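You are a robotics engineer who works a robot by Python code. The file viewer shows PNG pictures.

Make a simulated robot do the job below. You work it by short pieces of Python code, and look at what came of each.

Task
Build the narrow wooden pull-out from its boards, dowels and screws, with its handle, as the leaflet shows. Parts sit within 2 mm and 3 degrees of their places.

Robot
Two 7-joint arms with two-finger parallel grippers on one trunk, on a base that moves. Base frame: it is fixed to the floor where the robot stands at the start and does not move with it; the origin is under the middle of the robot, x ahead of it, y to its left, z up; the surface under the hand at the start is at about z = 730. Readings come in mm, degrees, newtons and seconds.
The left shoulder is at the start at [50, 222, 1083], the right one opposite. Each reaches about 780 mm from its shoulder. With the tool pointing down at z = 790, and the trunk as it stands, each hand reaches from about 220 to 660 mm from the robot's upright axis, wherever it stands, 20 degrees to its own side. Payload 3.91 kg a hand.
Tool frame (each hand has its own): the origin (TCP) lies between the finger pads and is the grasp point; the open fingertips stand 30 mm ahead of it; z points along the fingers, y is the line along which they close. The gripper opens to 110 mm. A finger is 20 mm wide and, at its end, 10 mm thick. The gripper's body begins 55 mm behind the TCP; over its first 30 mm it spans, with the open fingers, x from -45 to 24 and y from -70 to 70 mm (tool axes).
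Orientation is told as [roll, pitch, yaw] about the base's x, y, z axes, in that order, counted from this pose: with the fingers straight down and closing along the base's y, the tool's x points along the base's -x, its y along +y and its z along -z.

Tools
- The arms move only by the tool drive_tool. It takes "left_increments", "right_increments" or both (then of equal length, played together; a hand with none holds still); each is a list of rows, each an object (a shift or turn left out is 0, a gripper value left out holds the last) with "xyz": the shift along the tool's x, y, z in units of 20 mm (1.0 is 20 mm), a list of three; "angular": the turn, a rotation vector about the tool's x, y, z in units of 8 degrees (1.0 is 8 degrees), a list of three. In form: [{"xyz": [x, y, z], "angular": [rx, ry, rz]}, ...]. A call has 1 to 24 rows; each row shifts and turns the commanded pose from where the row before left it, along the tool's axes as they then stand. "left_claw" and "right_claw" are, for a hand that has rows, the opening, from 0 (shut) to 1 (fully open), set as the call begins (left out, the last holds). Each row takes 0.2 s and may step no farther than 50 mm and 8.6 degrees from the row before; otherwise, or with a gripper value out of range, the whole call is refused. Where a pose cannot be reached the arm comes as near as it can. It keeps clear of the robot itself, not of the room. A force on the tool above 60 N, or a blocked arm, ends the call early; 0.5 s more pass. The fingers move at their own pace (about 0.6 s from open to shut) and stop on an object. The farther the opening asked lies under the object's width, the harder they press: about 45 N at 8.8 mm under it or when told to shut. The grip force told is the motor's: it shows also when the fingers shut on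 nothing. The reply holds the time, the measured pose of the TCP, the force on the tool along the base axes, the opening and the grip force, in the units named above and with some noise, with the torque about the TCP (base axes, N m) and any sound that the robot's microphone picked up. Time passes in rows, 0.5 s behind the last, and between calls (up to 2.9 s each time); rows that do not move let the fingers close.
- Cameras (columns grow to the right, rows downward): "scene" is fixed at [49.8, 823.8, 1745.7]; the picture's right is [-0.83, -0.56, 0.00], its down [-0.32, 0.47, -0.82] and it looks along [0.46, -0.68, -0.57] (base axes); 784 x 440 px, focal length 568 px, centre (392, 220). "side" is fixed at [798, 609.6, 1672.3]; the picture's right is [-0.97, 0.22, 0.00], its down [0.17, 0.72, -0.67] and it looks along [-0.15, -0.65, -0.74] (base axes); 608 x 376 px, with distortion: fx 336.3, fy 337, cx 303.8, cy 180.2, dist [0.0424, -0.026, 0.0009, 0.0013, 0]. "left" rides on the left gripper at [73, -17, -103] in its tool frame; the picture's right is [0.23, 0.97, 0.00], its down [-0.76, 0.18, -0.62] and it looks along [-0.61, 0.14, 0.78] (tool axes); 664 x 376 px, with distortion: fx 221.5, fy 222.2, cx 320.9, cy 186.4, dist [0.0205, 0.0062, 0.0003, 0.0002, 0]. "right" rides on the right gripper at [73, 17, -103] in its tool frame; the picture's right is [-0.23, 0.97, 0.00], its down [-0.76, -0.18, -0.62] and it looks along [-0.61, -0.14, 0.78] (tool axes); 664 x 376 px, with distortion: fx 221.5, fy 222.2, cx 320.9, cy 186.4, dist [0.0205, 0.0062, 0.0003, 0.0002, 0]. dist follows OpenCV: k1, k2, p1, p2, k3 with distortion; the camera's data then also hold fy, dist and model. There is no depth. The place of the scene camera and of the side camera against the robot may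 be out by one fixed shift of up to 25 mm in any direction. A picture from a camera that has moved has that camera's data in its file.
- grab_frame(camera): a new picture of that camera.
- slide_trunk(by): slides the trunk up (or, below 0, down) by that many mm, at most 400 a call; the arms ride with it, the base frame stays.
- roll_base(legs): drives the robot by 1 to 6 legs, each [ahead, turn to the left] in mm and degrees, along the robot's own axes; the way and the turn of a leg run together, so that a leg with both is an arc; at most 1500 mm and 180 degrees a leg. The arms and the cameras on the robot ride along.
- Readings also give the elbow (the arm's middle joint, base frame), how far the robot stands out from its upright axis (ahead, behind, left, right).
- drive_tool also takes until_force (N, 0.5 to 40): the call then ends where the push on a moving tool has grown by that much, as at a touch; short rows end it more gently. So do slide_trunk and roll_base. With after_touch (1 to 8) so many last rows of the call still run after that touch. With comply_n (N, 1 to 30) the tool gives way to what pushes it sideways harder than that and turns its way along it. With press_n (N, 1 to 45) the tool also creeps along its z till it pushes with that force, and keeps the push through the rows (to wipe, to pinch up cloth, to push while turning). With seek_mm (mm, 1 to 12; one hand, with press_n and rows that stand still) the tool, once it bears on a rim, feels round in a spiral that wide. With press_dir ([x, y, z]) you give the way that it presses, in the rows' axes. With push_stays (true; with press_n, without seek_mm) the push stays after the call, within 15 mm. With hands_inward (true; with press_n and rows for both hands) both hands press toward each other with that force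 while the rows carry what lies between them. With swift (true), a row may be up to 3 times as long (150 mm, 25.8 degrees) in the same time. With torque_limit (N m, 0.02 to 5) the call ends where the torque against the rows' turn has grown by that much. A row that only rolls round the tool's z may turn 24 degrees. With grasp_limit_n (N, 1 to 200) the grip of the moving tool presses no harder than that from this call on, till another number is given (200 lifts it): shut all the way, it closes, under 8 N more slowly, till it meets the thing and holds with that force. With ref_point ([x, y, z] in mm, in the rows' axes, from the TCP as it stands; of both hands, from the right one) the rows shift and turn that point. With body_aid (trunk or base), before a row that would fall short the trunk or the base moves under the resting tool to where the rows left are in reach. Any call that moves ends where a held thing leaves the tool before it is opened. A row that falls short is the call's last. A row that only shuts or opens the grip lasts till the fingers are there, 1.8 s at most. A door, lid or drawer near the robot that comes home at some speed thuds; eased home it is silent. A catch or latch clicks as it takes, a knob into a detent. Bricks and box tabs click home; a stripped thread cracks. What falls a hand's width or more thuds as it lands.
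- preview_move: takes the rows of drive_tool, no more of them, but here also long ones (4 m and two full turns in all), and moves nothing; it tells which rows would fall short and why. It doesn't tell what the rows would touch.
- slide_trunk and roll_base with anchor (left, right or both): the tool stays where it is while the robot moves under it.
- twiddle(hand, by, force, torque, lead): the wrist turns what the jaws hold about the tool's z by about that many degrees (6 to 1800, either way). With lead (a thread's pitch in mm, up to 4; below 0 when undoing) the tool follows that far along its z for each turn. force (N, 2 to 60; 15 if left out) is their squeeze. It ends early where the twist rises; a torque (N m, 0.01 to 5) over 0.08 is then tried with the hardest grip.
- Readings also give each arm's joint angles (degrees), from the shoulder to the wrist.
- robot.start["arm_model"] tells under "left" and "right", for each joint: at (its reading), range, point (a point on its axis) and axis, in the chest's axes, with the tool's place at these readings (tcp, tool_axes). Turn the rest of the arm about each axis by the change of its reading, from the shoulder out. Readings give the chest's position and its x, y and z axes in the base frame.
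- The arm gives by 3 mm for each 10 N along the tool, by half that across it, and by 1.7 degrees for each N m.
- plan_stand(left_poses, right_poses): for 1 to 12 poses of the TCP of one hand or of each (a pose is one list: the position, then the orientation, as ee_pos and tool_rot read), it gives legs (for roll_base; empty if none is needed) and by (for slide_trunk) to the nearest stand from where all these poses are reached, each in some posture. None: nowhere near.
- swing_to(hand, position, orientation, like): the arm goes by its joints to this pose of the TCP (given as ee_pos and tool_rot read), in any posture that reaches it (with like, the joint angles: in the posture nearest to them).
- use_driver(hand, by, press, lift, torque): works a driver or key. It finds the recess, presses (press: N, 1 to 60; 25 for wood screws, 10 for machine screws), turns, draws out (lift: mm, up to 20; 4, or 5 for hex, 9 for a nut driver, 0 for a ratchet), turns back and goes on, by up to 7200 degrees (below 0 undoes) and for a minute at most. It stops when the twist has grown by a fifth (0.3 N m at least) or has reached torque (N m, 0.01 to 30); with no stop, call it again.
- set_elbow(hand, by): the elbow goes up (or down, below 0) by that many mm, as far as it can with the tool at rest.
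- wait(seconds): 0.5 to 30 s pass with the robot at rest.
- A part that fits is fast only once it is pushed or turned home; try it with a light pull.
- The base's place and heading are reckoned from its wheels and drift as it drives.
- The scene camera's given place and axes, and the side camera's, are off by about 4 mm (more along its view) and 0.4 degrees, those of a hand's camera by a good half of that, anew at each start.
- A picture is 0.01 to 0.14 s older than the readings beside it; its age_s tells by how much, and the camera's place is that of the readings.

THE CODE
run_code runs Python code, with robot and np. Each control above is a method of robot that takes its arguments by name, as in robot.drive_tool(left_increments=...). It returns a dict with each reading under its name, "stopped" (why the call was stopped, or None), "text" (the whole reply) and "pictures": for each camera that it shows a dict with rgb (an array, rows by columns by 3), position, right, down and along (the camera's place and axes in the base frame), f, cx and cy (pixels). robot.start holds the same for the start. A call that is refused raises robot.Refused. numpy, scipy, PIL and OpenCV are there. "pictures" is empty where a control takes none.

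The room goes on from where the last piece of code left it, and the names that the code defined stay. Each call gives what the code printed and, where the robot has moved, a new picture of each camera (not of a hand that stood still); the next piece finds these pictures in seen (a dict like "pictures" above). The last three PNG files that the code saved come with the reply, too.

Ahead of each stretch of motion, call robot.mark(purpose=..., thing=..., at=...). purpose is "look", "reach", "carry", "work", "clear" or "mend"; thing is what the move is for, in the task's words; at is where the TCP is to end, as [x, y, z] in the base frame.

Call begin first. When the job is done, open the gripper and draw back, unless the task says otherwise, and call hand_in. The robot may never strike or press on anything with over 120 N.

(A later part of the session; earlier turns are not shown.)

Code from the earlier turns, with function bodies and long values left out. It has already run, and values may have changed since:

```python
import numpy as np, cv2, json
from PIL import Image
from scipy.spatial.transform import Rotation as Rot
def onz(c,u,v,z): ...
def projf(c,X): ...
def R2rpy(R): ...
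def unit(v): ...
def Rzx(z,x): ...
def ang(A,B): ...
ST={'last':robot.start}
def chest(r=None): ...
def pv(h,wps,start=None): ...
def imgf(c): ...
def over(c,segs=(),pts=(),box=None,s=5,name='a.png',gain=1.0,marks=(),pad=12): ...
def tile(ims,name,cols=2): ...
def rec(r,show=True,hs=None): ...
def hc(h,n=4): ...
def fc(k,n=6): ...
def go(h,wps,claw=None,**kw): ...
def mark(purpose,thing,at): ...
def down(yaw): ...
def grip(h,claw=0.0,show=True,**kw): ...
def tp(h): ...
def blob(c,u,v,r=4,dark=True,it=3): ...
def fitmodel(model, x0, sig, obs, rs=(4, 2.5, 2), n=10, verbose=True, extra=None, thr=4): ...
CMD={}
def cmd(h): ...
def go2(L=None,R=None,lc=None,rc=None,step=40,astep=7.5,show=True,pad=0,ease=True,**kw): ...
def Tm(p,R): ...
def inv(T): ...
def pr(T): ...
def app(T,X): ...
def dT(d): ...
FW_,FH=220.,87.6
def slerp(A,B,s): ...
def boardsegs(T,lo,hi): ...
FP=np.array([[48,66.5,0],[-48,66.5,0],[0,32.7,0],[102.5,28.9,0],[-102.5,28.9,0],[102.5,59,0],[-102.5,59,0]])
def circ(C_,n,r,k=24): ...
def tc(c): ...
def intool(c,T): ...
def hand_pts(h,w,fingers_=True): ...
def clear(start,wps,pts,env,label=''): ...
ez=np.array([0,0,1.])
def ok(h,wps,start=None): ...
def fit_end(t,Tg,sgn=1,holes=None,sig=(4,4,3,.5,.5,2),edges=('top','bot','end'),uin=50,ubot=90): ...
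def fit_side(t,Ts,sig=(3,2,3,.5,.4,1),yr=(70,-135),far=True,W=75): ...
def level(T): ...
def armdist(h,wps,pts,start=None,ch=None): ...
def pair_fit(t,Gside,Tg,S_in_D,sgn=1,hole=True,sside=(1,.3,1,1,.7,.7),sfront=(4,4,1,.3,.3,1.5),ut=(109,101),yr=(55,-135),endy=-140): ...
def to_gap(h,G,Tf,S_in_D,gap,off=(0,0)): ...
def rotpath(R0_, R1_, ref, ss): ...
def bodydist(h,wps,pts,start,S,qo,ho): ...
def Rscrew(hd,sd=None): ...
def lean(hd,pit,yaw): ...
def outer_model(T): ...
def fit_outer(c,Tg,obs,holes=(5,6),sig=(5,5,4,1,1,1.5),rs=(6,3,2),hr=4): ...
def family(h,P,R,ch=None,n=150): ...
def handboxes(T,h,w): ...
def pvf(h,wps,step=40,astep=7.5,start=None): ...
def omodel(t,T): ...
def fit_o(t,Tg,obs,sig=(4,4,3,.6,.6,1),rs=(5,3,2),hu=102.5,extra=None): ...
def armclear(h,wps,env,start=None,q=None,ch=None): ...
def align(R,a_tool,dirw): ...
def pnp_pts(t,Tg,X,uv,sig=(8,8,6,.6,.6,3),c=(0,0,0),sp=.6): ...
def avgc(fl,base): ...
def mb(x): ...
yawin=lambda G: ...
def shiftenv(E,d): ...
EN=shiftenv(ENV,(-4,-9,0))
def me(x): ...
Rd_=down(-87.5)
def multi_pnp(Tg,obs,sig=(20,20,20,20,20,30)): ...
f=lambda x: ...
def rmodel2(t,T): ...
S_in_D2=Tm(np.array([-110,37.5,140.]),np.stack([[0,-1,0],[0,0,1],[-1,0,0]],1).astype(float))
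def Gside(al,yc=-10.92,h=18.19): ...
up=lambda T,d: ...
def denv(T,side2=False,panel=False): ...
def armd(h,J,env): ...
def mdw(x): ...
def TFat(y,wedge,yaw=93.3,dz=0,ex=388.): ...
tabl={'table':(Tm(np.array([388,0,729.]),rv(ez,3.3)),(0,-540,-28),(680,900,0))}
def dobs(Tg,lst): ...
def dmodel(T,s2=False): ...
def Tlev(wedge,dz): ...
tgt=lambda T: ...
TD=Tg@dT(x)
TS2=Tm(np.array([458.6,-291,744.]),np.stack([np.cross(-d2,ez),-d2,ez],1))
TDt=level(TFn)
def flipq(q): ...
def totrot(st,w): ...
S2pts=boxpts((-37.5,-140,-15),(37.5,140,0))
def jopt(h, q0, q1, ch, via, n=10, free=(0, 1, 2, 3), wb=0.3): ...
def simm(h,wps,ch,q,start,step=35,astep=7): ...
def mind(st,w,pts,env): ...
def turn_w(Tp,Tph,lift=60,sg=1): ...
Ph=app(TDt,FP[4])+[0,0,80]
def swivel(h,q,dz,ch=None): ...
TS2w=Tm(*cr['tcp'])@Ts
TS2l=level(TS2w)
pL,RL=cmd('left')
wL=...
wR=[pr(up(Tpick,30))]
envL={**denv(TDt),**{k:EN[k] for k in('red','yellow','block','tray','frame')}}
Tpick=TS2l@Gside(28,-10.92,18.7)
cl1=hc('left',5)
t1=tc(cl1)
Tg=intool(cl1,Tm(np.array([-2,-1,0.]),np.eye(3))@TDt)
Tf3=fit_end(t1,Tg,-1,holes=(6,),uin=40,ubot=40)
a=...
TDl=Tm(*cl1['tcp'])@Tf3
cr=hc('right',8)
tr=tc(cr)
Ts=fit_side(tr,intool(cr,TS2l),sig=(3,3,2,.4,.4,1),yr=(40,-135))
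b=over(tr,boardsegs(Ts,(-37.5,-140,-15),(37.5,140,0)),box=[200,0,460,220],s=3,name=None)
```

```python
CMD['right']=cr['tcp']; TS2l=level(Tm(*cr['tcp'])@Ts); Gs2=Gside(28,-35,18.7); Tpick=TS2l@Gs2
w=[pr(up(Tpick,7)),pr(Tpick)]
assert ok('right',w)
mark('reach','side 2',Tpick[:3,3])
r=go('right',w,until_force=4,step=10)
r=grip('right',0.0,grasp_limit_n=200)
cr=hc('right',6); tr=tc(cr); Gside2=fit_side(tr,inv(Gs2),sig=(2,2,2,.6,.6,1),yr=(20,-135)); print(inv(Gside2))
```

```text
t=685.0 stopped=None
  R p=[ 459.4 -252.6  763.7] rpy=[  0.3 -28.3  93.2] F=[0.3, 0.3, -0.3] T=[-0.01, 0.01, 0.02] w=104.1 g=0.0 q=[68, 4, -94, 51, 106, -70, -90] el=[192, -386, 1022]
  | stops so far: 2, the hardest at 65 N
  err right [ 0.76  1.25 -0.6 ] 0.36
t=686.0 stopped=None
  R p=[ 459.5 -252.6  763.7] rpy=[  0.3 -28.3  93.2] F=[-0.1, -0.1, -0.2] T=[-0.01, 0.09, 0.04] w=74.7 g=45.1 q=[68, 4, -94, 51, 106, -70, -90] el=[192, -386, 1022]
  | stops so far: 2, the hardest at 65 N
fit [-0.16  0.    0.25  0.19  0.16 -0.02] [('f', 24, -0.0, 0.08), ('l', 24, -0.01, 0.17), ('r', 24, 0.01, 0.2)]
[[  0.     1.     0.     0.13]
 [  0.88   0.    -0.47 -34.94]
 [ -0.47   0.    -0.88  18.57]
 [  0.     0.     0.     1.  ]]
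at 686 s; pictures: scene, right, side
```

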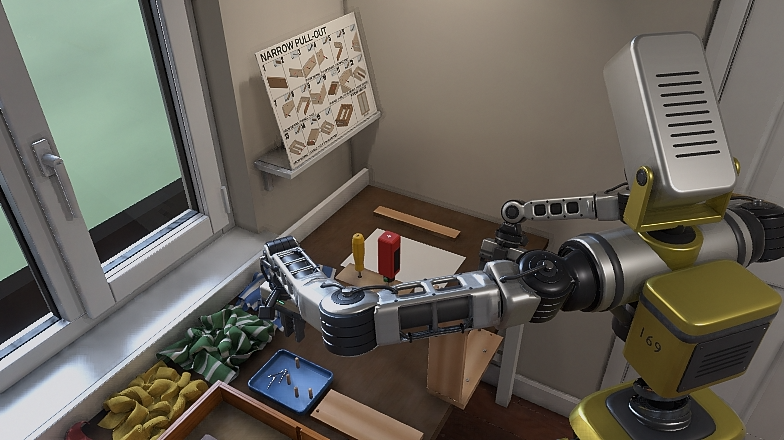

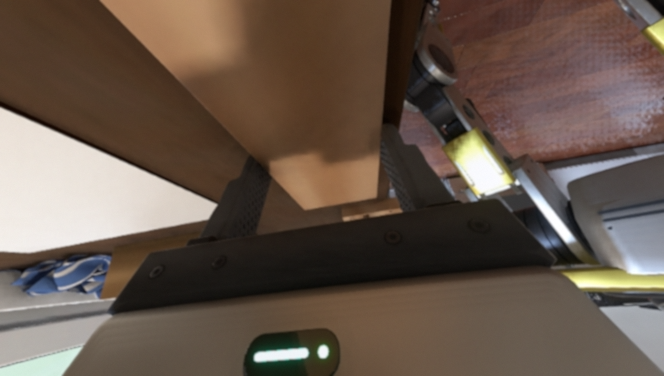

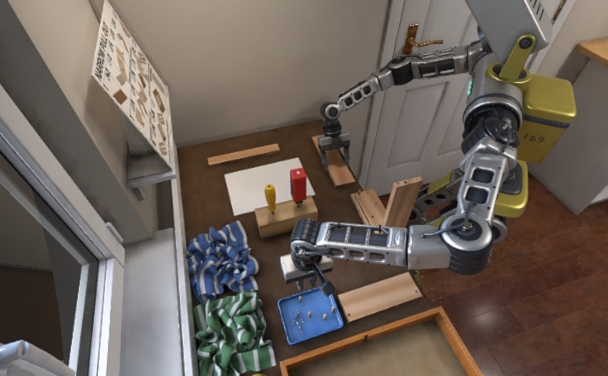

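```python
TDt=level(TDt); TDt[:2,3]=(448,10.7); TDt[2,3]=744
Tp0=Tm(*cr['tcp']); Tph=up(TDt@S_in_D2@inv(Gside2),45); S2p=app(Gside2,S2pts)
envA={**denv(TDt),**tabl,**{k:EN[k] for k in('wall','block','red','yellow')},'dowel':(TDt,(-107,25,0),(-98,33,20))}
def turn_w(Tp,Tph,lift,bump):
    a=up(Tp,lift); ss=[.15,.35,.55,.75,.9,1]; Rs=rotpath(a[:3,:3],Tph[:3,:3],(a[:3,2]+Tph[:3,2]),ss)
    return [pr(up(Tp,lift*.6))]+[(a[:3,3]+(Tph[:3,3]-a[:3,3])*s+np.array(bump)*4*s*(1-s),R_) for s,R_ in zip(ss,Rs)]
qR=np.array(ST['last']['right_joint angles']); qL=np.array(ST['last']['left_joint angles'])
for lift,bump in((55,(0,-15,30)),(55,(-10,-25,30)),(55,(10,-25,30))):
    wt=turn_w(Tp0,Tph,lift,bump); print(lift,bump)
    clear(wt[0],wt[1:],np.vstack([S2p,hand_pts('right',75)]),envA,'turn')
    q,e,mm,els=simm('right',wt,chest(),qR,pr(Tp0)); print(q.round(),round(e,1),round(mm),els[:,1].min().round(),'own arm',round(armdist('right',wt,S2p)),bodydist('right',wt,S2p,pr(Tp0),chest(),qL,'left'),pv('right',wt))
```

```text
55 (0, -15, 30)
  clear turn {'front': (42, [421, -132, 896]), 'table': (34, [459, -253, 797]), 'dowel': (25, [418, -120, 894])}
[  78.   10. -102.   77.  148.  -57.   88.] 0.0 16 -418.0 own arm 110 {'upper': 269, 'fore': 394, 'hand': 397, 'trunk': 285, 'head': 367} every row is in reach
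55 (-10, -25, 30)
  clear turn {'front': (43, [419, -135, 896]), 'table': (34, [459, -253, 797]), 'dowel': (25, [418, -120, 894])}
[  78.   10. -103.   77.  149.  -56.   87.] 0.0 15 -418.0 own arm 113 {'upper': 269, 'fore': 394, 'hand': 402, 'trunk': 283, 'head': 366} every row is in reach
55 (10, -25, 30)
  clear turn {'front': (43, [423, -135, 896]), 'table': (34, [459, -253, 797]), 'dowel': (25, [418, -120, 894])}
[  77.   10. -101.   77.  146.  -57.   89.] 0.0 18 -418.0 own arm 101 {'upper': 269, 'fore': 394, 'hand': 400, 'trunk': 293, 'head': 368} every row is in reach
at 686 s; pictures: scene, side
```

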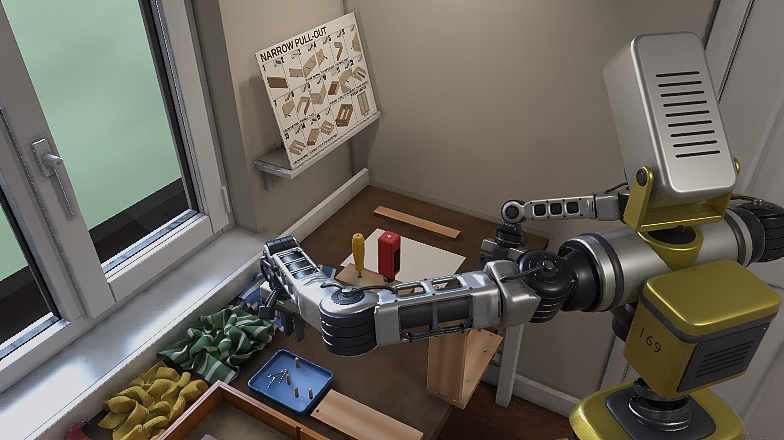

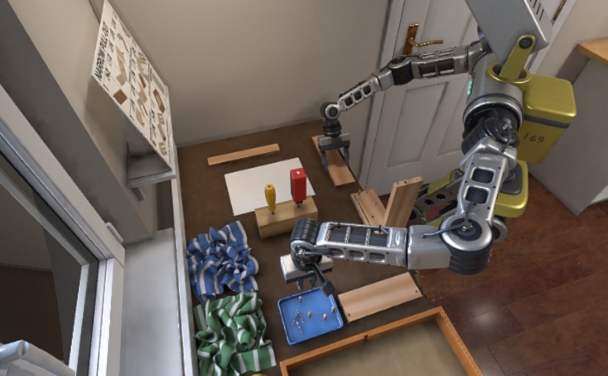

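```python
cl=hc('left',8); tl=tc(cl)
over(cl,[],box=[320,15,400,110],s=9,name='a.png')
```

```text
at 686 s; pictures: a.png
```

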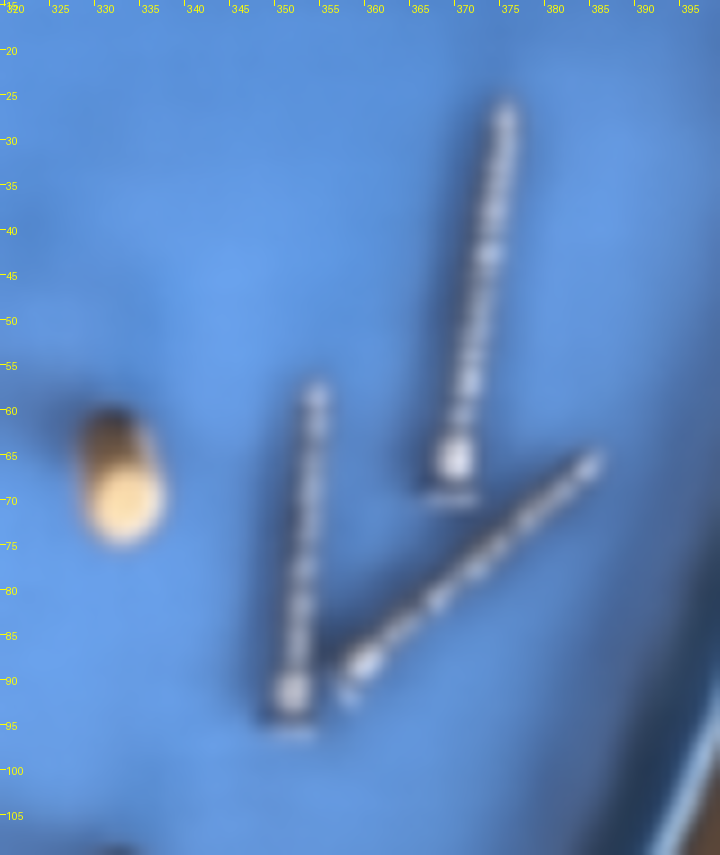

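```python
WS={}
for k,hp,tpx in(('ws2',(352,94),(355,55.5)),('ws3',(358,89.8),(386.5,64.5)),('ws4',(369.6,68.3),(376,24.5))):
    WS[k]=(onz(cl,*hp,734+3.8),onz(cl,*tpx,734+1.2)); print(k,WS[k],np.linalg.norm(WS[k][0]-WS[k][1]))
print(onz(cl,333.8,70.3,762.8))
def scr_pose(Hh,Tt_,z,off=14.0):
    a=Hh-Tt_; a[2]=0; a=unit(a); R_=Rzx(-ez,a); return np.r_[(Hh-a*off)[:2],z],R_
Ps,Rs_=scr_pose(*WS['ws4'],765); print(Ps,R2rpy(Rs_))
Ti=inv(Tm(Ps,Rs_))
for k in WS: print(k,app(Ti,np.array(WS[k])))
pL,RL=cl['tcp']; CMD['left']=cl['tcp']
Rr=rotpath(RL,Rs_,ez,[.25,.5,.75,1]); Pe=Ps+[0,0,42]
wL=[(pL+(Pe-pL)*np.array([s,s,s*s]),R_) for s,R_ in zip((.25,.5,.75,1),Rr)]
q,e,mm,els=simm('left',wL+[(Ps,Rs_)],chest(),qL,(pL,RL)); print(q.round(),e,mm,els[-1])
clear((pL,RL),wL,hand_pts('left',12),{k:EN[k] for k in('frame','tray','block','back')},'L'); print(pv('left',wL+[(Ps,Rs_)]))
```

```text
ws2 (array([726.42, 248.34, 737.8 ]), array([717.27, 281.5 , 735.2 ])) 34.498528443696486
ws3 (array([730.96, 253.9 , 737.8 ]), array([749.8 , 282.46, 735.2 ])) 34.30860659452582
ws4 (array([734.55, 275.45, 737.8 ]), array([726.67, 308.42, 735.2 ])) 33.995042579323126
[698.66 269.17 762.8 ]
[731.29 289.07 765.  ] [  0.     0.   103.45]
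ws2 [[38.48 14.21 27.2 ]
 [ 4.1  15.4  29.8 ]]
ws3 [[ 34.13   8.5   27.2 ]
 [ 10.73 -16.46  29.8 ]]
ws4 [[ 14.   -0.   27.2]
 [-19.9   0.   29.8]]
[  84.   74. -129.   52.  120.  -55.  110.] 0.023353134251974807 18.412905869160994 [ 489.79  300.92 1112.81]
  clear L {'tray': (28, [731, 289, 807])}
every row is in reach
at 686 s; pictures: scene, side
```

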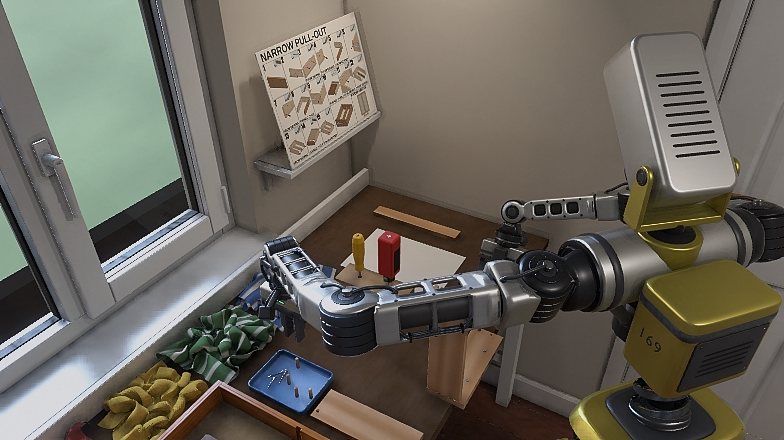

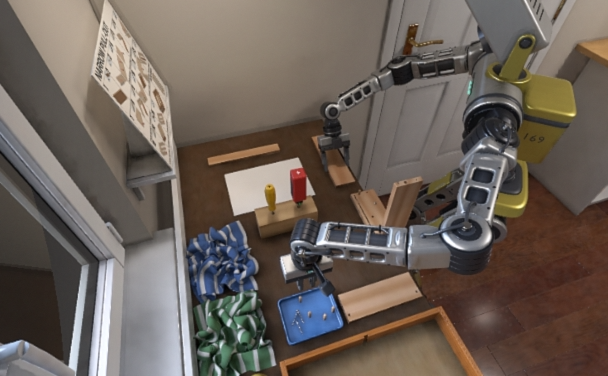

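```python
wt=turn_w(Tp0,Tph,55,(0,-18,30)); CMD['right']=pr(Tp0)
assert ok('right',wt) and ok('left',wL)
mark('carry','side 2',Tph[:3,3])
r=go2(L=wL,R=wt,lc=0.075,pad=1)
cr=hc('right',8); tr=tc(cr); Tg=intool(cr,TDt)
over(tr,[app(Gside2,[[37.5,-60,0],[37.5,-140,0],[-37.5,-140,0],[-37.5,-60,0]]),app(Tg,[[-80,0,0],[-110,0,0],[-110,FH,0],[-80,FH,0]])],pts=app(Tg,[FP[4],FP[6],FP[4]+[0,0,20]]),box=[285,175,400,235],s=10,name='a.png',gain=1.5)
```

```text
t=692.7 stopped=None
  L p=[733.  290.5 806.8] rpy=[  0.1  -0.4 103.5] F=[-0.2, 0.4, -0.2] T=[-0.01, 0.03, -0.02] w=8.3 g=0.0 q=[91, 79, -125, 58, 110, -62, 115] el=[476, 324, 1124]
  R p=[ 417.1 -118.4  893.6] rpy=[ -0.1  61.7 -86.7] F=[-0.6, 1.0, -2.2] T=[-0.04, 0.01, -0.02] w=74.7 g=44.8 q=[74, 11, -96, 78, 140, -59, 92] el=[176, -418, 1051]
  | stops so far: 2, the hardest at 65 N
  err left [-1.68 -1.39  0.16] 0.42
  err right [ 1.2  -1.47  0.46] 0.24
at 693 s; pictures: scene, right, left, side, a.png
```

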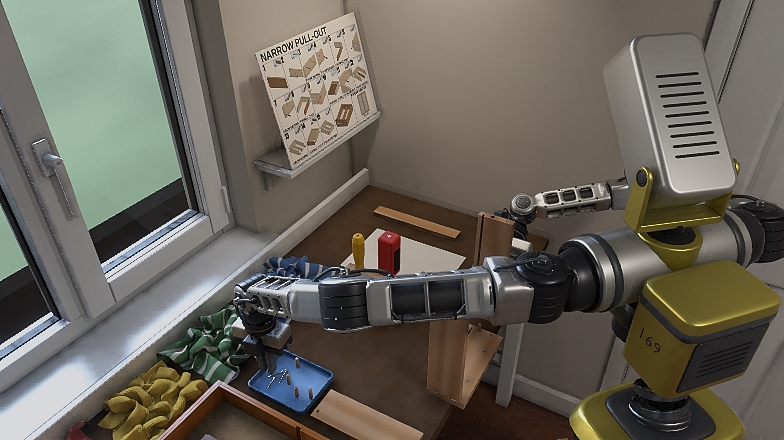

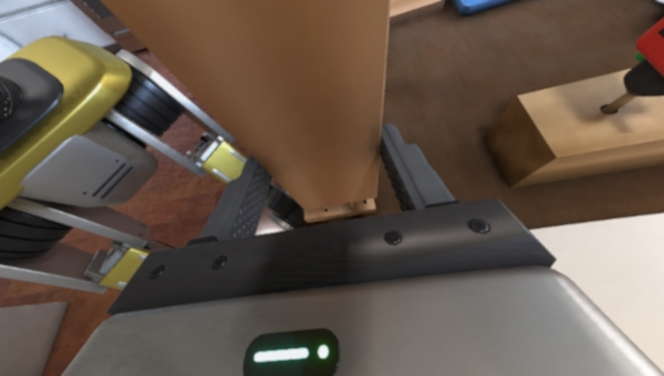

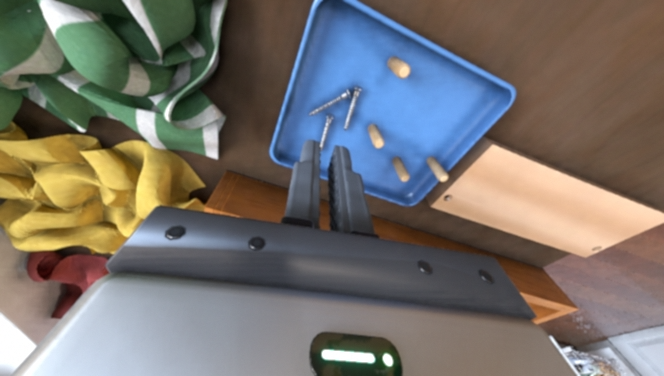

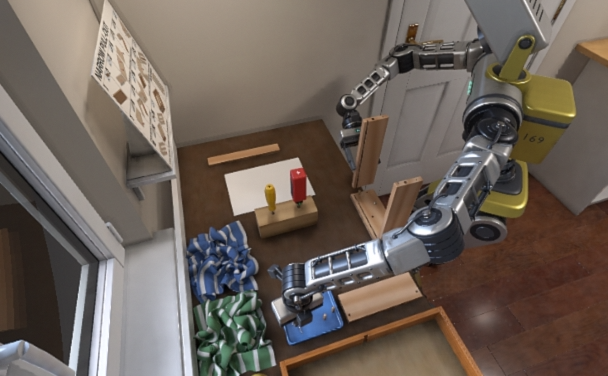

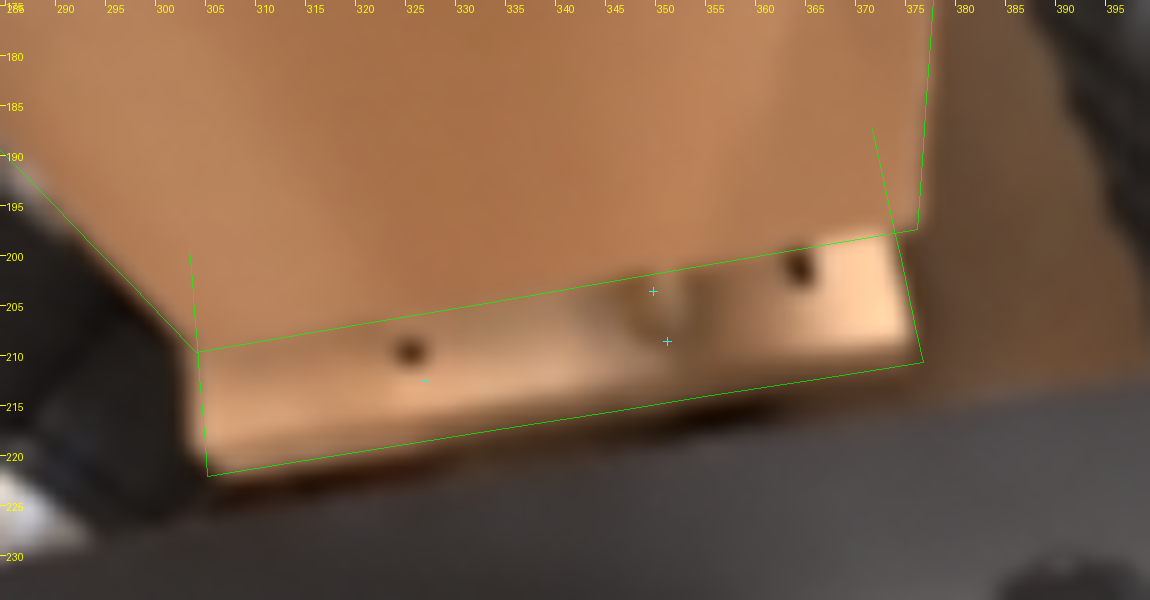

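```python
Tg0=Tg@dT(np.array([1.5,1.2,0,0,0,0.]))
G2s,Tf=pair_fit(tr,Gside2,Tg0,S_in_D2,sgn=-1,ut=(108.5,101),yr=(20,-135))
over(tr,[app(G2s,[[37.5,-60,0],[37.5,-140,0],[-37.5,-140,0],[-37.5,-60,0]]),app(Tf,[[-80,0,0],[-110,0,0],[-110,FH,0],[-80,FH,0]]),circ(app(Tf,FP[4]),Tf[:3,2],4),circ(app(Tf,FP[4]+[0,0,20]),Tf[:3,2],4)],pts=app(Tf,[FP[6]]),box=[285,175,400,235],s=10,name='a.png',gain=1.5)
print(Tm(*cr['tcp'])@Tf)
cs=fc('scene',6); cd=fc('side',6)
Tb=TD@inv(Tf)@G2s@inv(S_in_D2)
a=over(cd,boardsegs(Tb,(-110,0,0),(-95,75,280))+boardsegs(TD,(-110,0,-15),(110,FH,0))+boardsegs(TD,(95,0,0),(110,75,280)),box=[335,105,435,245],s=6,name=None,gain=1.3)
b=over(cd,[],box=[335,105,435,245],s=6,name=None,gain=1.3); tile([a,b],'b.png')
```

```text
fit [0.1  0.18 0.01 0.05 0.15 0.04] [('f', 15, 0.11, 0.26), ('l', 16, 0.13, 0.35), ('r', 23, -0.08, 0.26)]
fit [ 1.34 -0.22  1.97  0.02 -0.01 -0.87] [('end', 9, -0.15, 0.17), ('top', 10, -0.01, 0.0), ('bot', 10, 0.13, 0.05)]
dowel hole offset [-1.21  0.19 42.69] pilot offset [-1.84  0.19 42.7 ] rot [0.02 0.09 1.2 ]
[[ -0.04  -1.     0.   448.43]
 [  1.    -0.04  -0.    12.95]
 [  0.     0.     1.   745.97]
 [  0.     0.     0.     1.  ]]
at 693 s; pictures: a.png, b.png
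```

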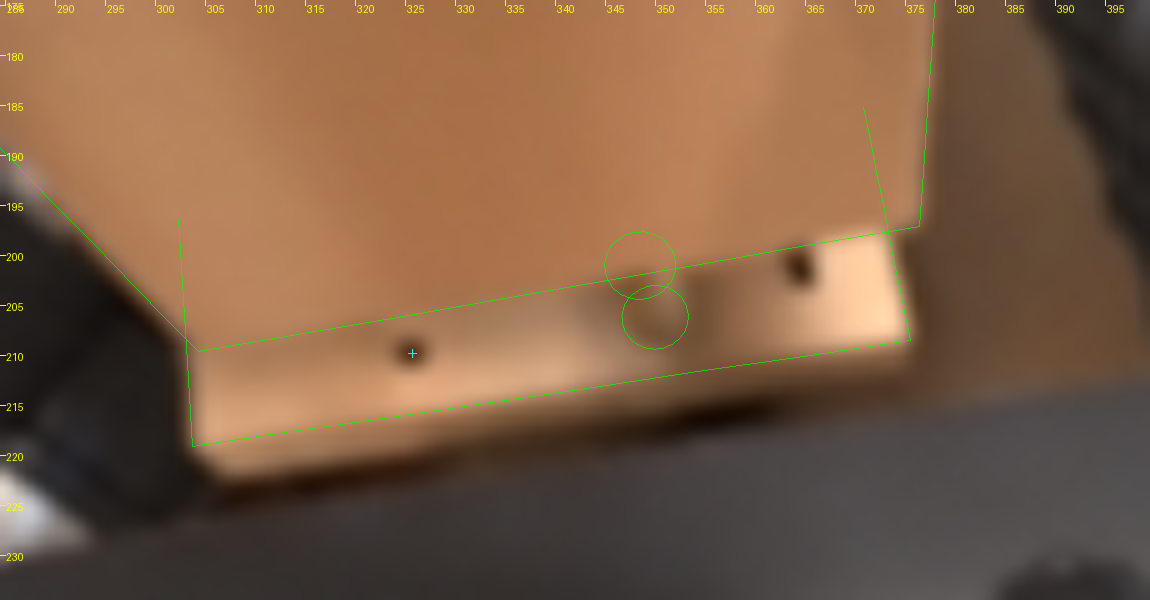

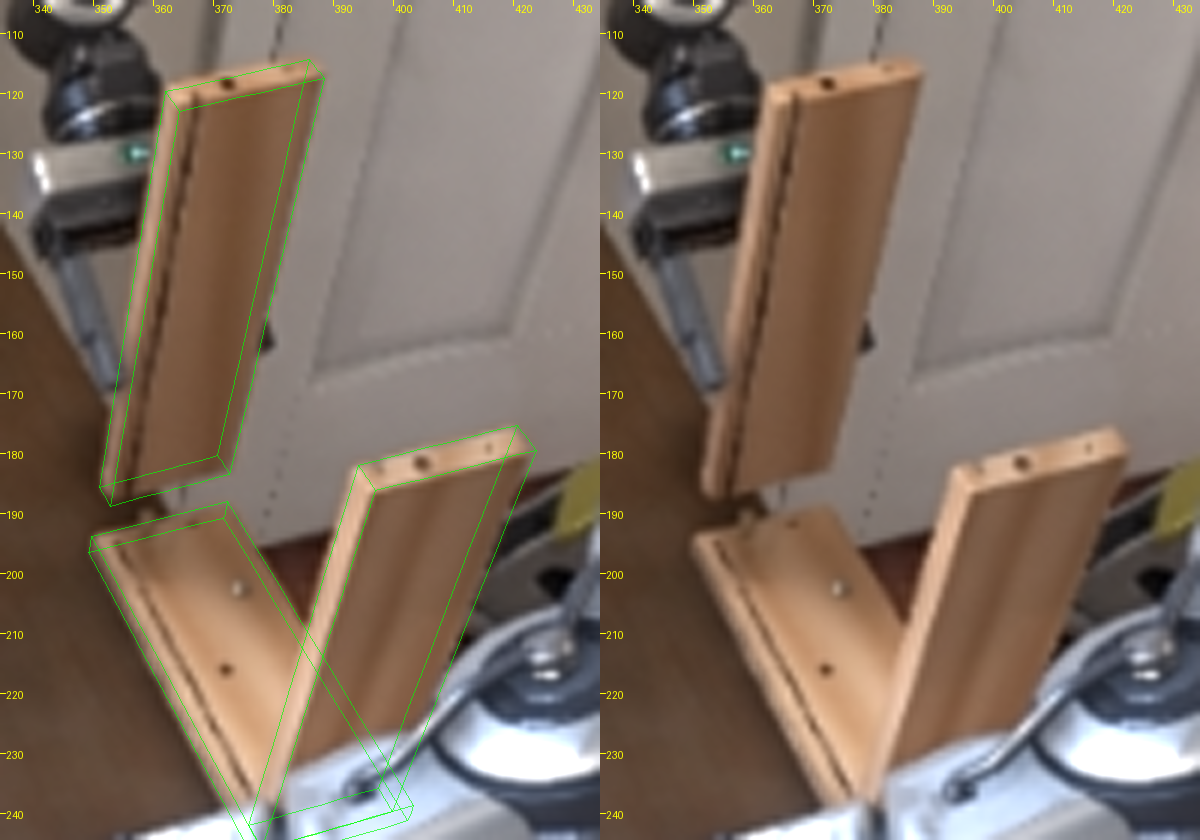

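```python
cr=hc('right',16); tr=tc(cr)
im=imgf(tr); sub=im[195:230,295:385].mean(2)
from scipy.ndimage import gaussian_filter
gy=np.gradient(gaussian_filter(sub,.5),axis=0)
o=cv2.resize(np.clip(128+gy*8,0,255).astype(np.uint8),None,fx=12,fy=12,interpolation=cv2.INTER_CUBIC); Image.fromarray(o).save('b.png')
for u in (308,312,318,332,338,356,360,368,372): print(u,im[205:226,u].mean(1).round().astype(int).tolist())
print(TDl[:2,0],np.degrees(np.arctan2(TDl[1,0],TDl[0,0])),np.degrees(np.arctan2(TD[1,0],TD[0,0])))
print(projf(tr,app(Tf,[[-110,w_,z] for z in(0,-15) for w_ in(5,20,50,80)])))
```

```text
308 [89, 88, 88, 86, 85, 84, 86, 90, 94, 100, 104, 107, 108, 104, 94, 88, 80, 55, 27, 16, 18]
312 [90, 90, 89, 86, 83, 83, 87, 90, 95, 100, 105, 108, 104, 94, 85, 80, 68, 42, 22, 20, 25]
318 [86, 86, 83, 79, 80, 83, 88, 93, 97, 98, 99, 97, 90, 82, 79, 67, 42, 19, 17, 27, 35]
332 [80, 81, 83, 86, 90, 97, 104, 110, 114, 110, 93, 73, 60, 49, 37, 33, 35, 37, 37, 36, 36]
338 [84, 85, 88, 93, 98, 103, 108, 111, 108, 92, 71, 57, 45, 34, 30, 32, 34, 37, 38, 38, 38]
356 [58, 59, 59, 59, 59, 59, 56, 52, 48, 39, 22, 9, 12, 28, 43, 46, 46, 45, 45, 45, 44]
360 [76, 76, 76, 75, 72, 66, 57, 50, 43, 29, 15, 13, 23, 37, 44, 46, 47, 47, 47, 47, 46]
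368 [128, 126, 125, 120, 102, 76, 59, 48, 39, 34, 35, 39, 44, 46, 48, 49, 49, 50, 51, 51, 51]
372 [140, 141, 139, 127, 98, 71, 56, 46, 38, 37, 40, 45, 47, 48, 49, 50, 50, 50, 51, 51, 52]
[-0.06  1.  ] 93.18615036211042 94.63911766796994
[[371.23 209.22]
 [358.49 211.08]
 [333.69 214.72]
 [309.73 218.24]
 [371.21 212.6 ]
 [359.09 214.34]
 [335.47 217.75]
 [312.62 221.06]]
at 693 s; pictures: b.png
```

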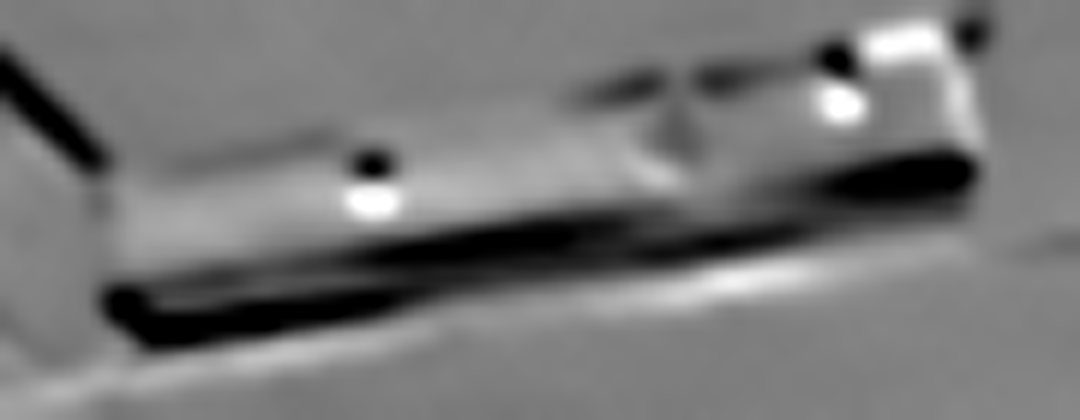

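```python
e_top=np.array([(308,218.8),(312,218.1),(318,217.0),(332,215.1),(338,214.3),(360,210.7),(368,209.3),(372,208.8)])
e_low=np.array([(308,222.2),(312,221.5),(318,220.7),(356,214.6),(360,214.1)])
def line_res(c,A,B,uv):
    P=projf(c,np.array(A)+(np.array(B)-np.array(A))*np.linspace(-.05,1.05,60)[:,None]); out=[]
    for q in np.array(uv,float):
        i=min(np.argmin(np.linalg.norm(P-q,axis=1)),58); t=unit(P[i+1]-P[i]); out.append((q-P[i])@np.array([-t[1],t[0]]))
    return np.array(out)
hb=blob(tr,325.7,209.9,3); C=Tm(np.array([-102.5,40,0]),np.eye(3)); f=lambda x:Tg@C@dT(x)@inv(C)
def mf(x):
    T=f(x); return {'top':tuple(app(T,[[-108.5,FH,0],[-101,FH,0]])),'bot':tuple(app(T,[[-108.5,0,0],[-101,0,0]]))}
x=fitmodel(mf,np.array([1.5,1,0,0,0,0.]),(4,4,1.2,.3,.3,1.),[(tr,'top',(.1,.9)),(tr,'bot',(.1,.9))],rs=(3,2,1.5),n=6,thr=3,
  extra=lambda x:np.r_[(projf(tr,app(f(x),FP[6]))[0]-hb)/.15,line_res(tr,*app(f(x),[[-110,0,0],[-110,FH,0]]),e_top)/.25,line_res(tr,*app(f(x),[[-110,0,-15],[-110,FH,-15]]),e_low)/.35])
Tf=f(x); E=inv(Tf)@G2s@inv(S_in_D2); print(app(E,FP[4])-FP[4],app(E,FP[6])-FP[6],np.degrees(Rot.from_matrix(E[:3,:3]).as_rotvec()),(Tm(*cr['tcp'])@Tf)[:3,3],projf(tr,app(Tf,FP[6]))-hb)
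CMD['right']=cr['tcp']; T24=to_gap('right',G2s,Tf,S_in_D2,25); print(T24[:3,3]-cr['tcp'][0],ang(T24[:3,:3],cr['tcp'][1]))
mark('carry','side 2',T24[:3,3]-[0,0,25])
go('right',[pr(T24)],step=12,pad=1)
cr2=hc('right',12); tr2=tc(cr2); Tg2=G2s@inv(S_in_D2)@Tm(np.array([0,0,-25.]),np.eye(3))
over(tr2,[app(G2s,[[37.5,-60,0],[37.5,-140,0],[-37.5,-140,0],[-37.5,-60,0]]),app(Tg2,[[-80,0,0],[-110,0,0],[-110,FH,0],[-80,FH,0]])],pts=app(Tg2,[FP[6]]),box=[285,175,400,235],s=10,name='a.png',gain=1.5)
im=imgf(tr2)
for u in (304,308,312,318,332,338,356,360,368,372): print(u,im[200:222,u].mean(1).round().astype(int).tolist())
```

```text
fit [ 2.95  1.03  1.82  0.03  0.06 -0.33] [('top', 6, -0.03, 0.05), ('bot', 6, 0.13, 0.0)]
[-1.47  0.16 42.84] [-1.82  0.16 42.85] [0.02 0.02 0.66] [447.4   13.38 745.7 ] [[0.08 0.17]]
[ -0.27   1.5  -17.85] 0.6634463240434776
t=693.8 stopped=None
  R p=[ 417.1 -116.6  873.6] rpy=[ -0.3  61.6 -87.3] F=[-0.2, 0.5, -1.4] T=[-0.06, 0.03, -0.03] w=74.7 g=44.7 q=[72, 10, -97, 76, 139, -58, 91] el=[181, -411, 1036]
  | stops so far: 2, the hardest at 65 N
  err right [-0.26 -0.27  2.17] 0.23
304 [88, 87, 86, 86, 85, 85, 84, 83, 83, 86, 92, 97, 102, 106, 112, 113, 106, 93, 88, 82, 61, 34]
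308 [88, 89, 88, 87, 87, 87, 86, 85, 84, 83, 85, 91, 97, 103, 109, 107, 96, 88, 86, 74, 45, 19]
312 [88, 88, 88, 88, 88, 88, 88, 86, 81, 74, 75, 82, 90, 98, 99, 93, 86, 85, 77, 51, 23, 17]
318 [84, 85, 85, 85, 85, 85, 84, 76, 67, 67, 72, 78, 84, 87, 83, 80, 80, 72, 47, 23, 17, 17]
332 [77, 77, 76, 76, 76, 75, 76, 79, 82, 87, 90, 87, 77, 67, 58, 47, 35, 30, 31, 33, 34, 35]
338 [78, 78, 77, 77, 74, 74, 77, 82, 86, 89, 88, 79, 70, 61, 47, 34, 29, 31, 33, 34, 34, 37]
356 [80, 70, 59, 56, 57, 60, 61, 60, 55, 50, 46, 36, 20, 11, 13, 15, 16, 19, 30, 42, 45, 45]
360 [75, 66, 63, 63, 63, 64, 63, 57, 51, 45, 36, 21, 10, 11, 14, 16, 18, 25, 36, 44, 47, 48]
368 [85, 85, 88, 91, 91, 85, 75, 64, 54, 42, 31, 26, 28, 29, 30, 31, 36, 44, 48, 49, 50, 51]
372 [127, 128, 129, 129, 122, 103, 80, 65, 53, 42, 36, 36, 39, 40, 41, 43, 47, 50, 50, 51, 51, 52]
at 694 s; pictures: scene, right, side, a.png
```

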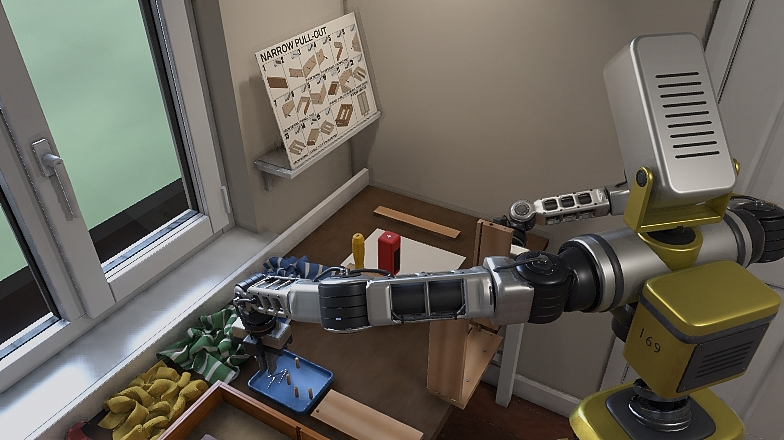

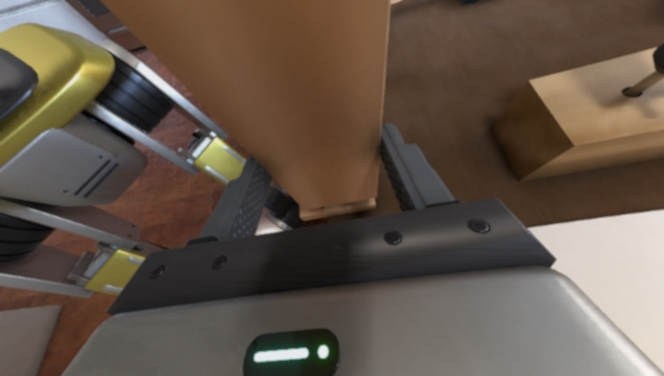

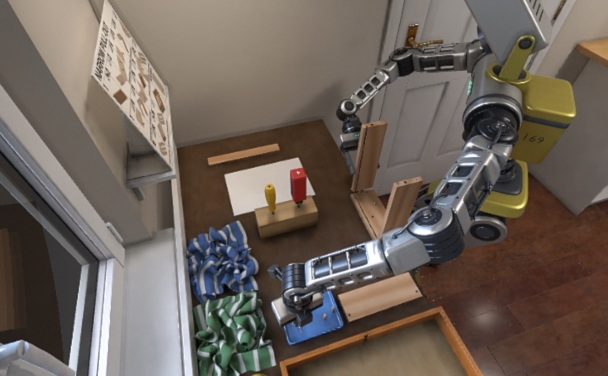

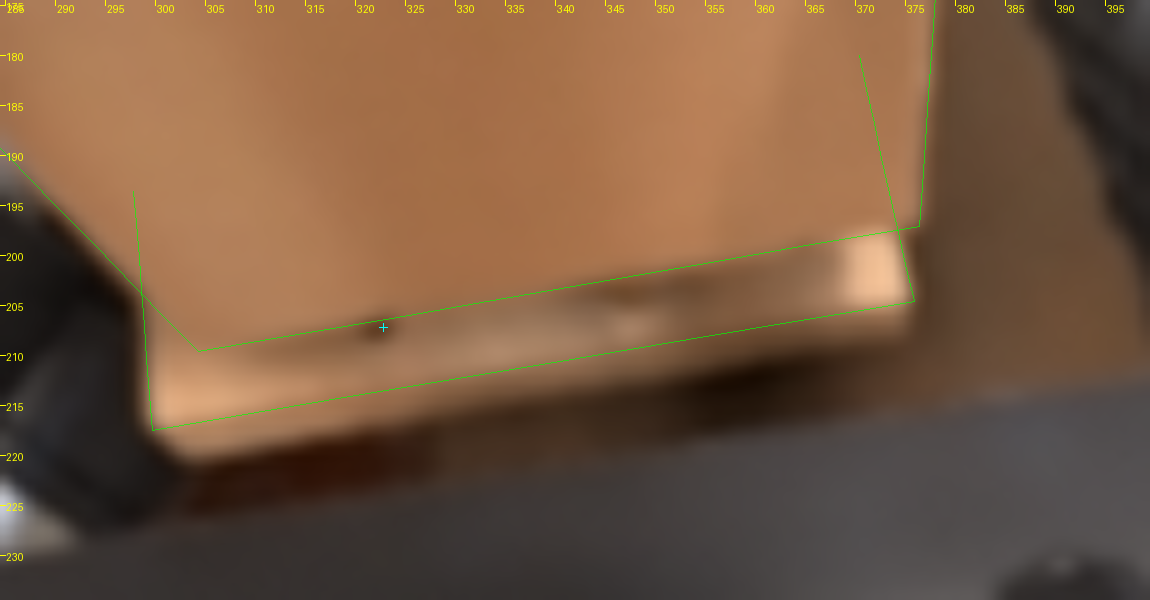

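```python
e_top=np.array([(304,216.6),(308,215.9),(312,215.3),(318,214.3),(332,212.0),(338,211.2),(360,207.4),(368,205.9),(372,205.2)])
f=lambda x:Tg2@C@dT(x)@inv(C)
x=fitmodel(mf,np.zeros(6),(2,2,1.2,.3,.3,1.),[(tr2,'top',(.1,.9)),(tr2,'bot',(.1,.9))],rs=(3,2,1.5),n=6,thr=3,
  extra=lambda x:np.r_[(projf(tr2,app(f(x),FP[6]))[0,0]-322.2)/.25,line_res(tr2,*app(f(x),[[-110,0,0],[-110,FH,0]]),e_top)/.25])
Tf=f(x); E=inv(Tf)@G2s@inv(S_in_D2); print(app(E,FP[4])-FP[4],app(E,FP[6])-FP[6],np.degrees(Rot.from_matrix(E[:3,:3]).as_rotvec()))
Ta=to_gap('right',G2s,Tf,S_in_D2,22.5); Tb=to_gap('right',G2s,Tf,S_in_D2,12); TS0=to_gap('right',G2s,Tf,S_in_D2,0)
mark('work','side 2',TS0[:3,3])
r=go('right',[pr(Ta),pr(Tb)],until_force=7,step=3)
print('gap',(tp('right')[0]-TS0[:3,3]))
```

```text
fit [-0.12  0.31  0.64 -0.01 -0.   -0.17] [('top', 6, 0.05, 0.05), ('bot', 6, 0.1, 0.0)]
[ 0.15 -0.32 24.35] [ 0.07 -0.32 24.36] [0.01 0.   0.17]
t=695.3 stopped=None
  R p=[ 417.  -115.8  864.2] rpy=[ -0.3  61.9 -87.7] F=[-0.8, 0.8, 0.7] T=[0.1, 0.09, 0.03] w=74.7 g=45.2 q=[70, 10, -97, 75, 139, -58, 90] el=[175, -412, 1030]
  | stops so far: 2, the hardest at 65 N
  err right [-0.55 -1.25 -0.82] 0.2
gap [ 0.55  1.26 12.82]
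at 695 s; pictures: scene, right, side
```

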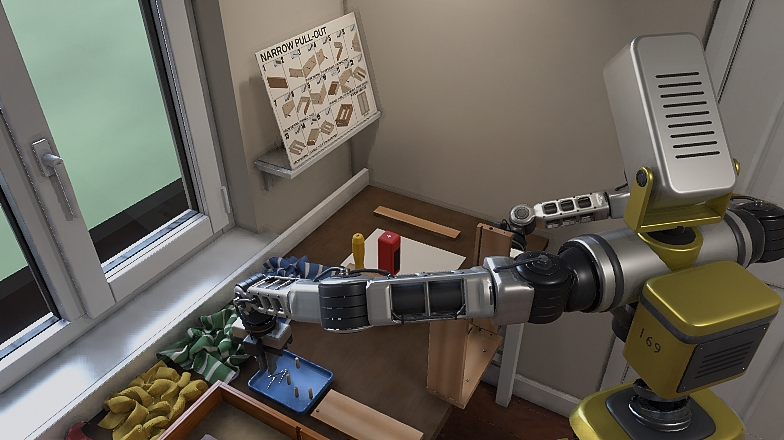

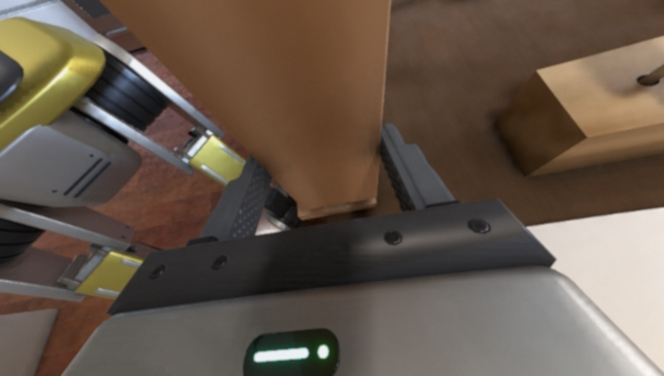

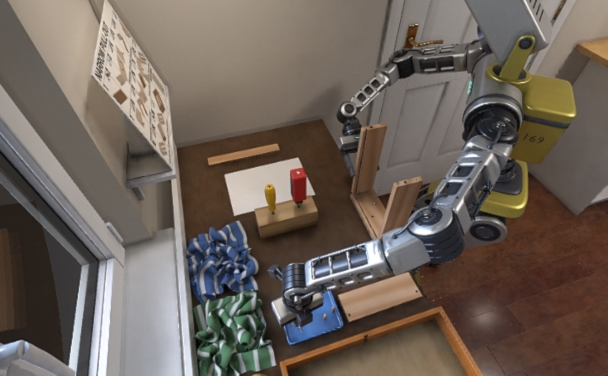

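```python
pd=[float(v) for v in -G2s[:3,1]]; print(pd)
mark('work','side 2',TS0[:3,3])
r=rec(robot.drive_tool(right_increments=[{'xyz':[0,0,0]}]*7,press_n=30,press_dir=pd),True,['right']); CMD.pop('right',None)
print('gap',(tp('right')[0]-TS0[:3,3]))
cr3=hc('right',10); tr3=tc(cr3); Tg3=G2s@inv(S_in_D2)
over(tr3,[app(G2s,[[37.5,-60,0],[37.5,-140,0],[-37.5,-140,0],[-37.5,-60,0]]),app(Tg3,[[-80,FH,0],[-110,FH,0],[-110,0,0],[-110,0,-15],[-110,FH,-15],[-110,FH,0]])],box=[280,175,395,235],s=10,name='a.png',gain=1.5)
```

```text
[-0.880965997849243, 0.00037605120899144136, 0.47317942603094665]
t=696.9 stopped=None
  R p=[ 417.6 -116.   853.5] rpy=[ -0.4  63.  -87.6] F=[-5.8, -0.8, 25.4] T=[0.39, 0.23, 0.06] w=74.7 g=45.2 q=[68, 9, -96, 72, 139, -59, 88] el=[176, -406, 1020]
  | stops so far: 2, the hardest at 65 N
gap [1.15 1.08 2.14]
at 697 s; pictures: scene, right, side, a.png
```

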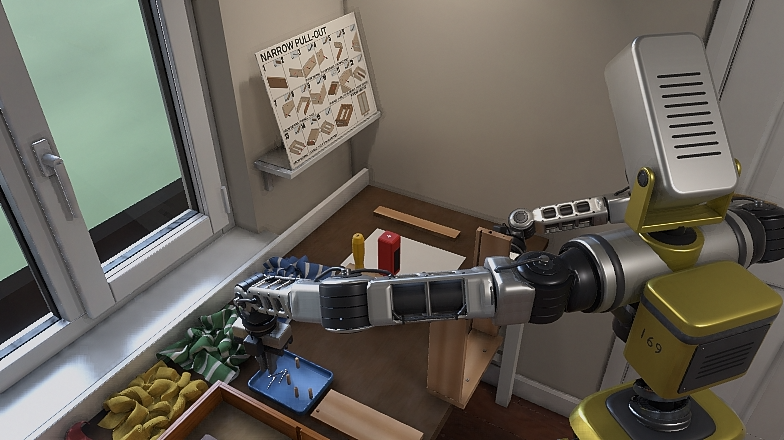

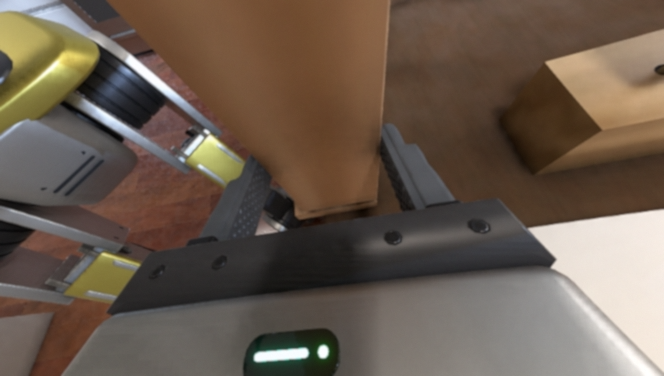

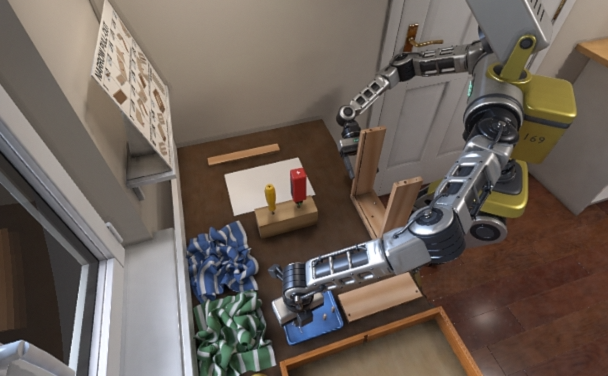

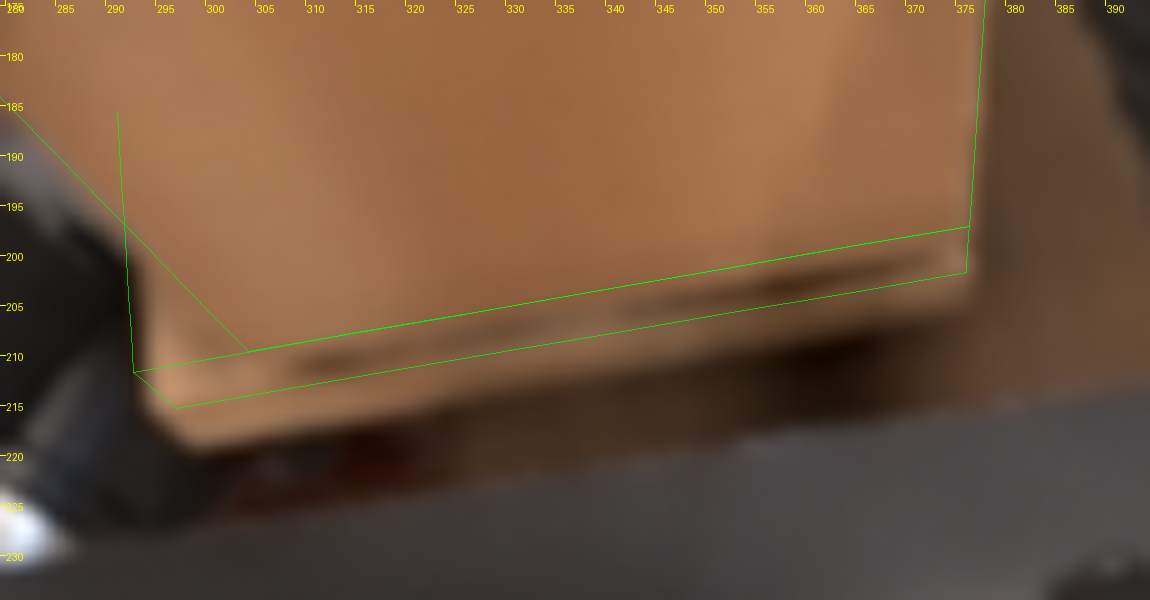

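```python
TDr=level(Tm(*cr2['tcp'])@Tf); TDr[2,3]=744; print(TDr)
pR,RR=cmd('right'); Rv=down(-87)
top=app(TDr,[-102.5,33,280])
p0=pR+[0,0,1]
w1_=[(p0+[0,-22,35],RR)]
w2_=[(np.array([top[0]-4,top[1]-55,985]),slerp(RR,Rv,.3)),(np.array([top[0]-2,top[1]-32,1062]),slerp(RR,Rv,.7)),(top+[0,0,30+18],Rv)]
envU={**denv(TDr,True),**tabl}; envU['side2']=(TDr,(-110,0,0),(-95,75,285))
clear((p0,RR),w1_,hand_pts('right',104),envU,'out'); clear(w1_[0],w2_,hand_pts('right',4),envU,'up'); clear(w1_[0],w2_,hand_pts('right',60),envU,'up60')
print(simm('right',w1_+w2_,chest(),ST['last']['right_joint angles'],(p0,RR))[:3],pv('right',w1_+w2_))
print(bodydist('right',w1_+w2_,hand_pts('right',4),(p0,RR),chest(),np.array(ST['last']['left_joint angles']),'left'))
```

```text
[[ -0.05  -1.     0.   446.99]
 [  1.    -0.05   0.    13.36]
 [  0.     0.     1.   744.  ]
 [  0.     0.     0.     1.  ]]
  clear out {'side2': (13, [418, -116, 855])}
  clear up {'side2': (6, [417, -125, 1053])}
  clear up60 {'side2': (6, [417, -125, 1053])}
(array([ 125.63,  -13.57, -101.62,   77.63,  128.84,  -80.3 ,  133.78]), np.float64(0.01934475779694824), np.float64(9.42944721000441)) every row is in reach
{'upper': 205, 'fore': 315, 'hand': 427, 'trunk': 287, 'head': 188}
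at 697 s; pictures: scene, side
```

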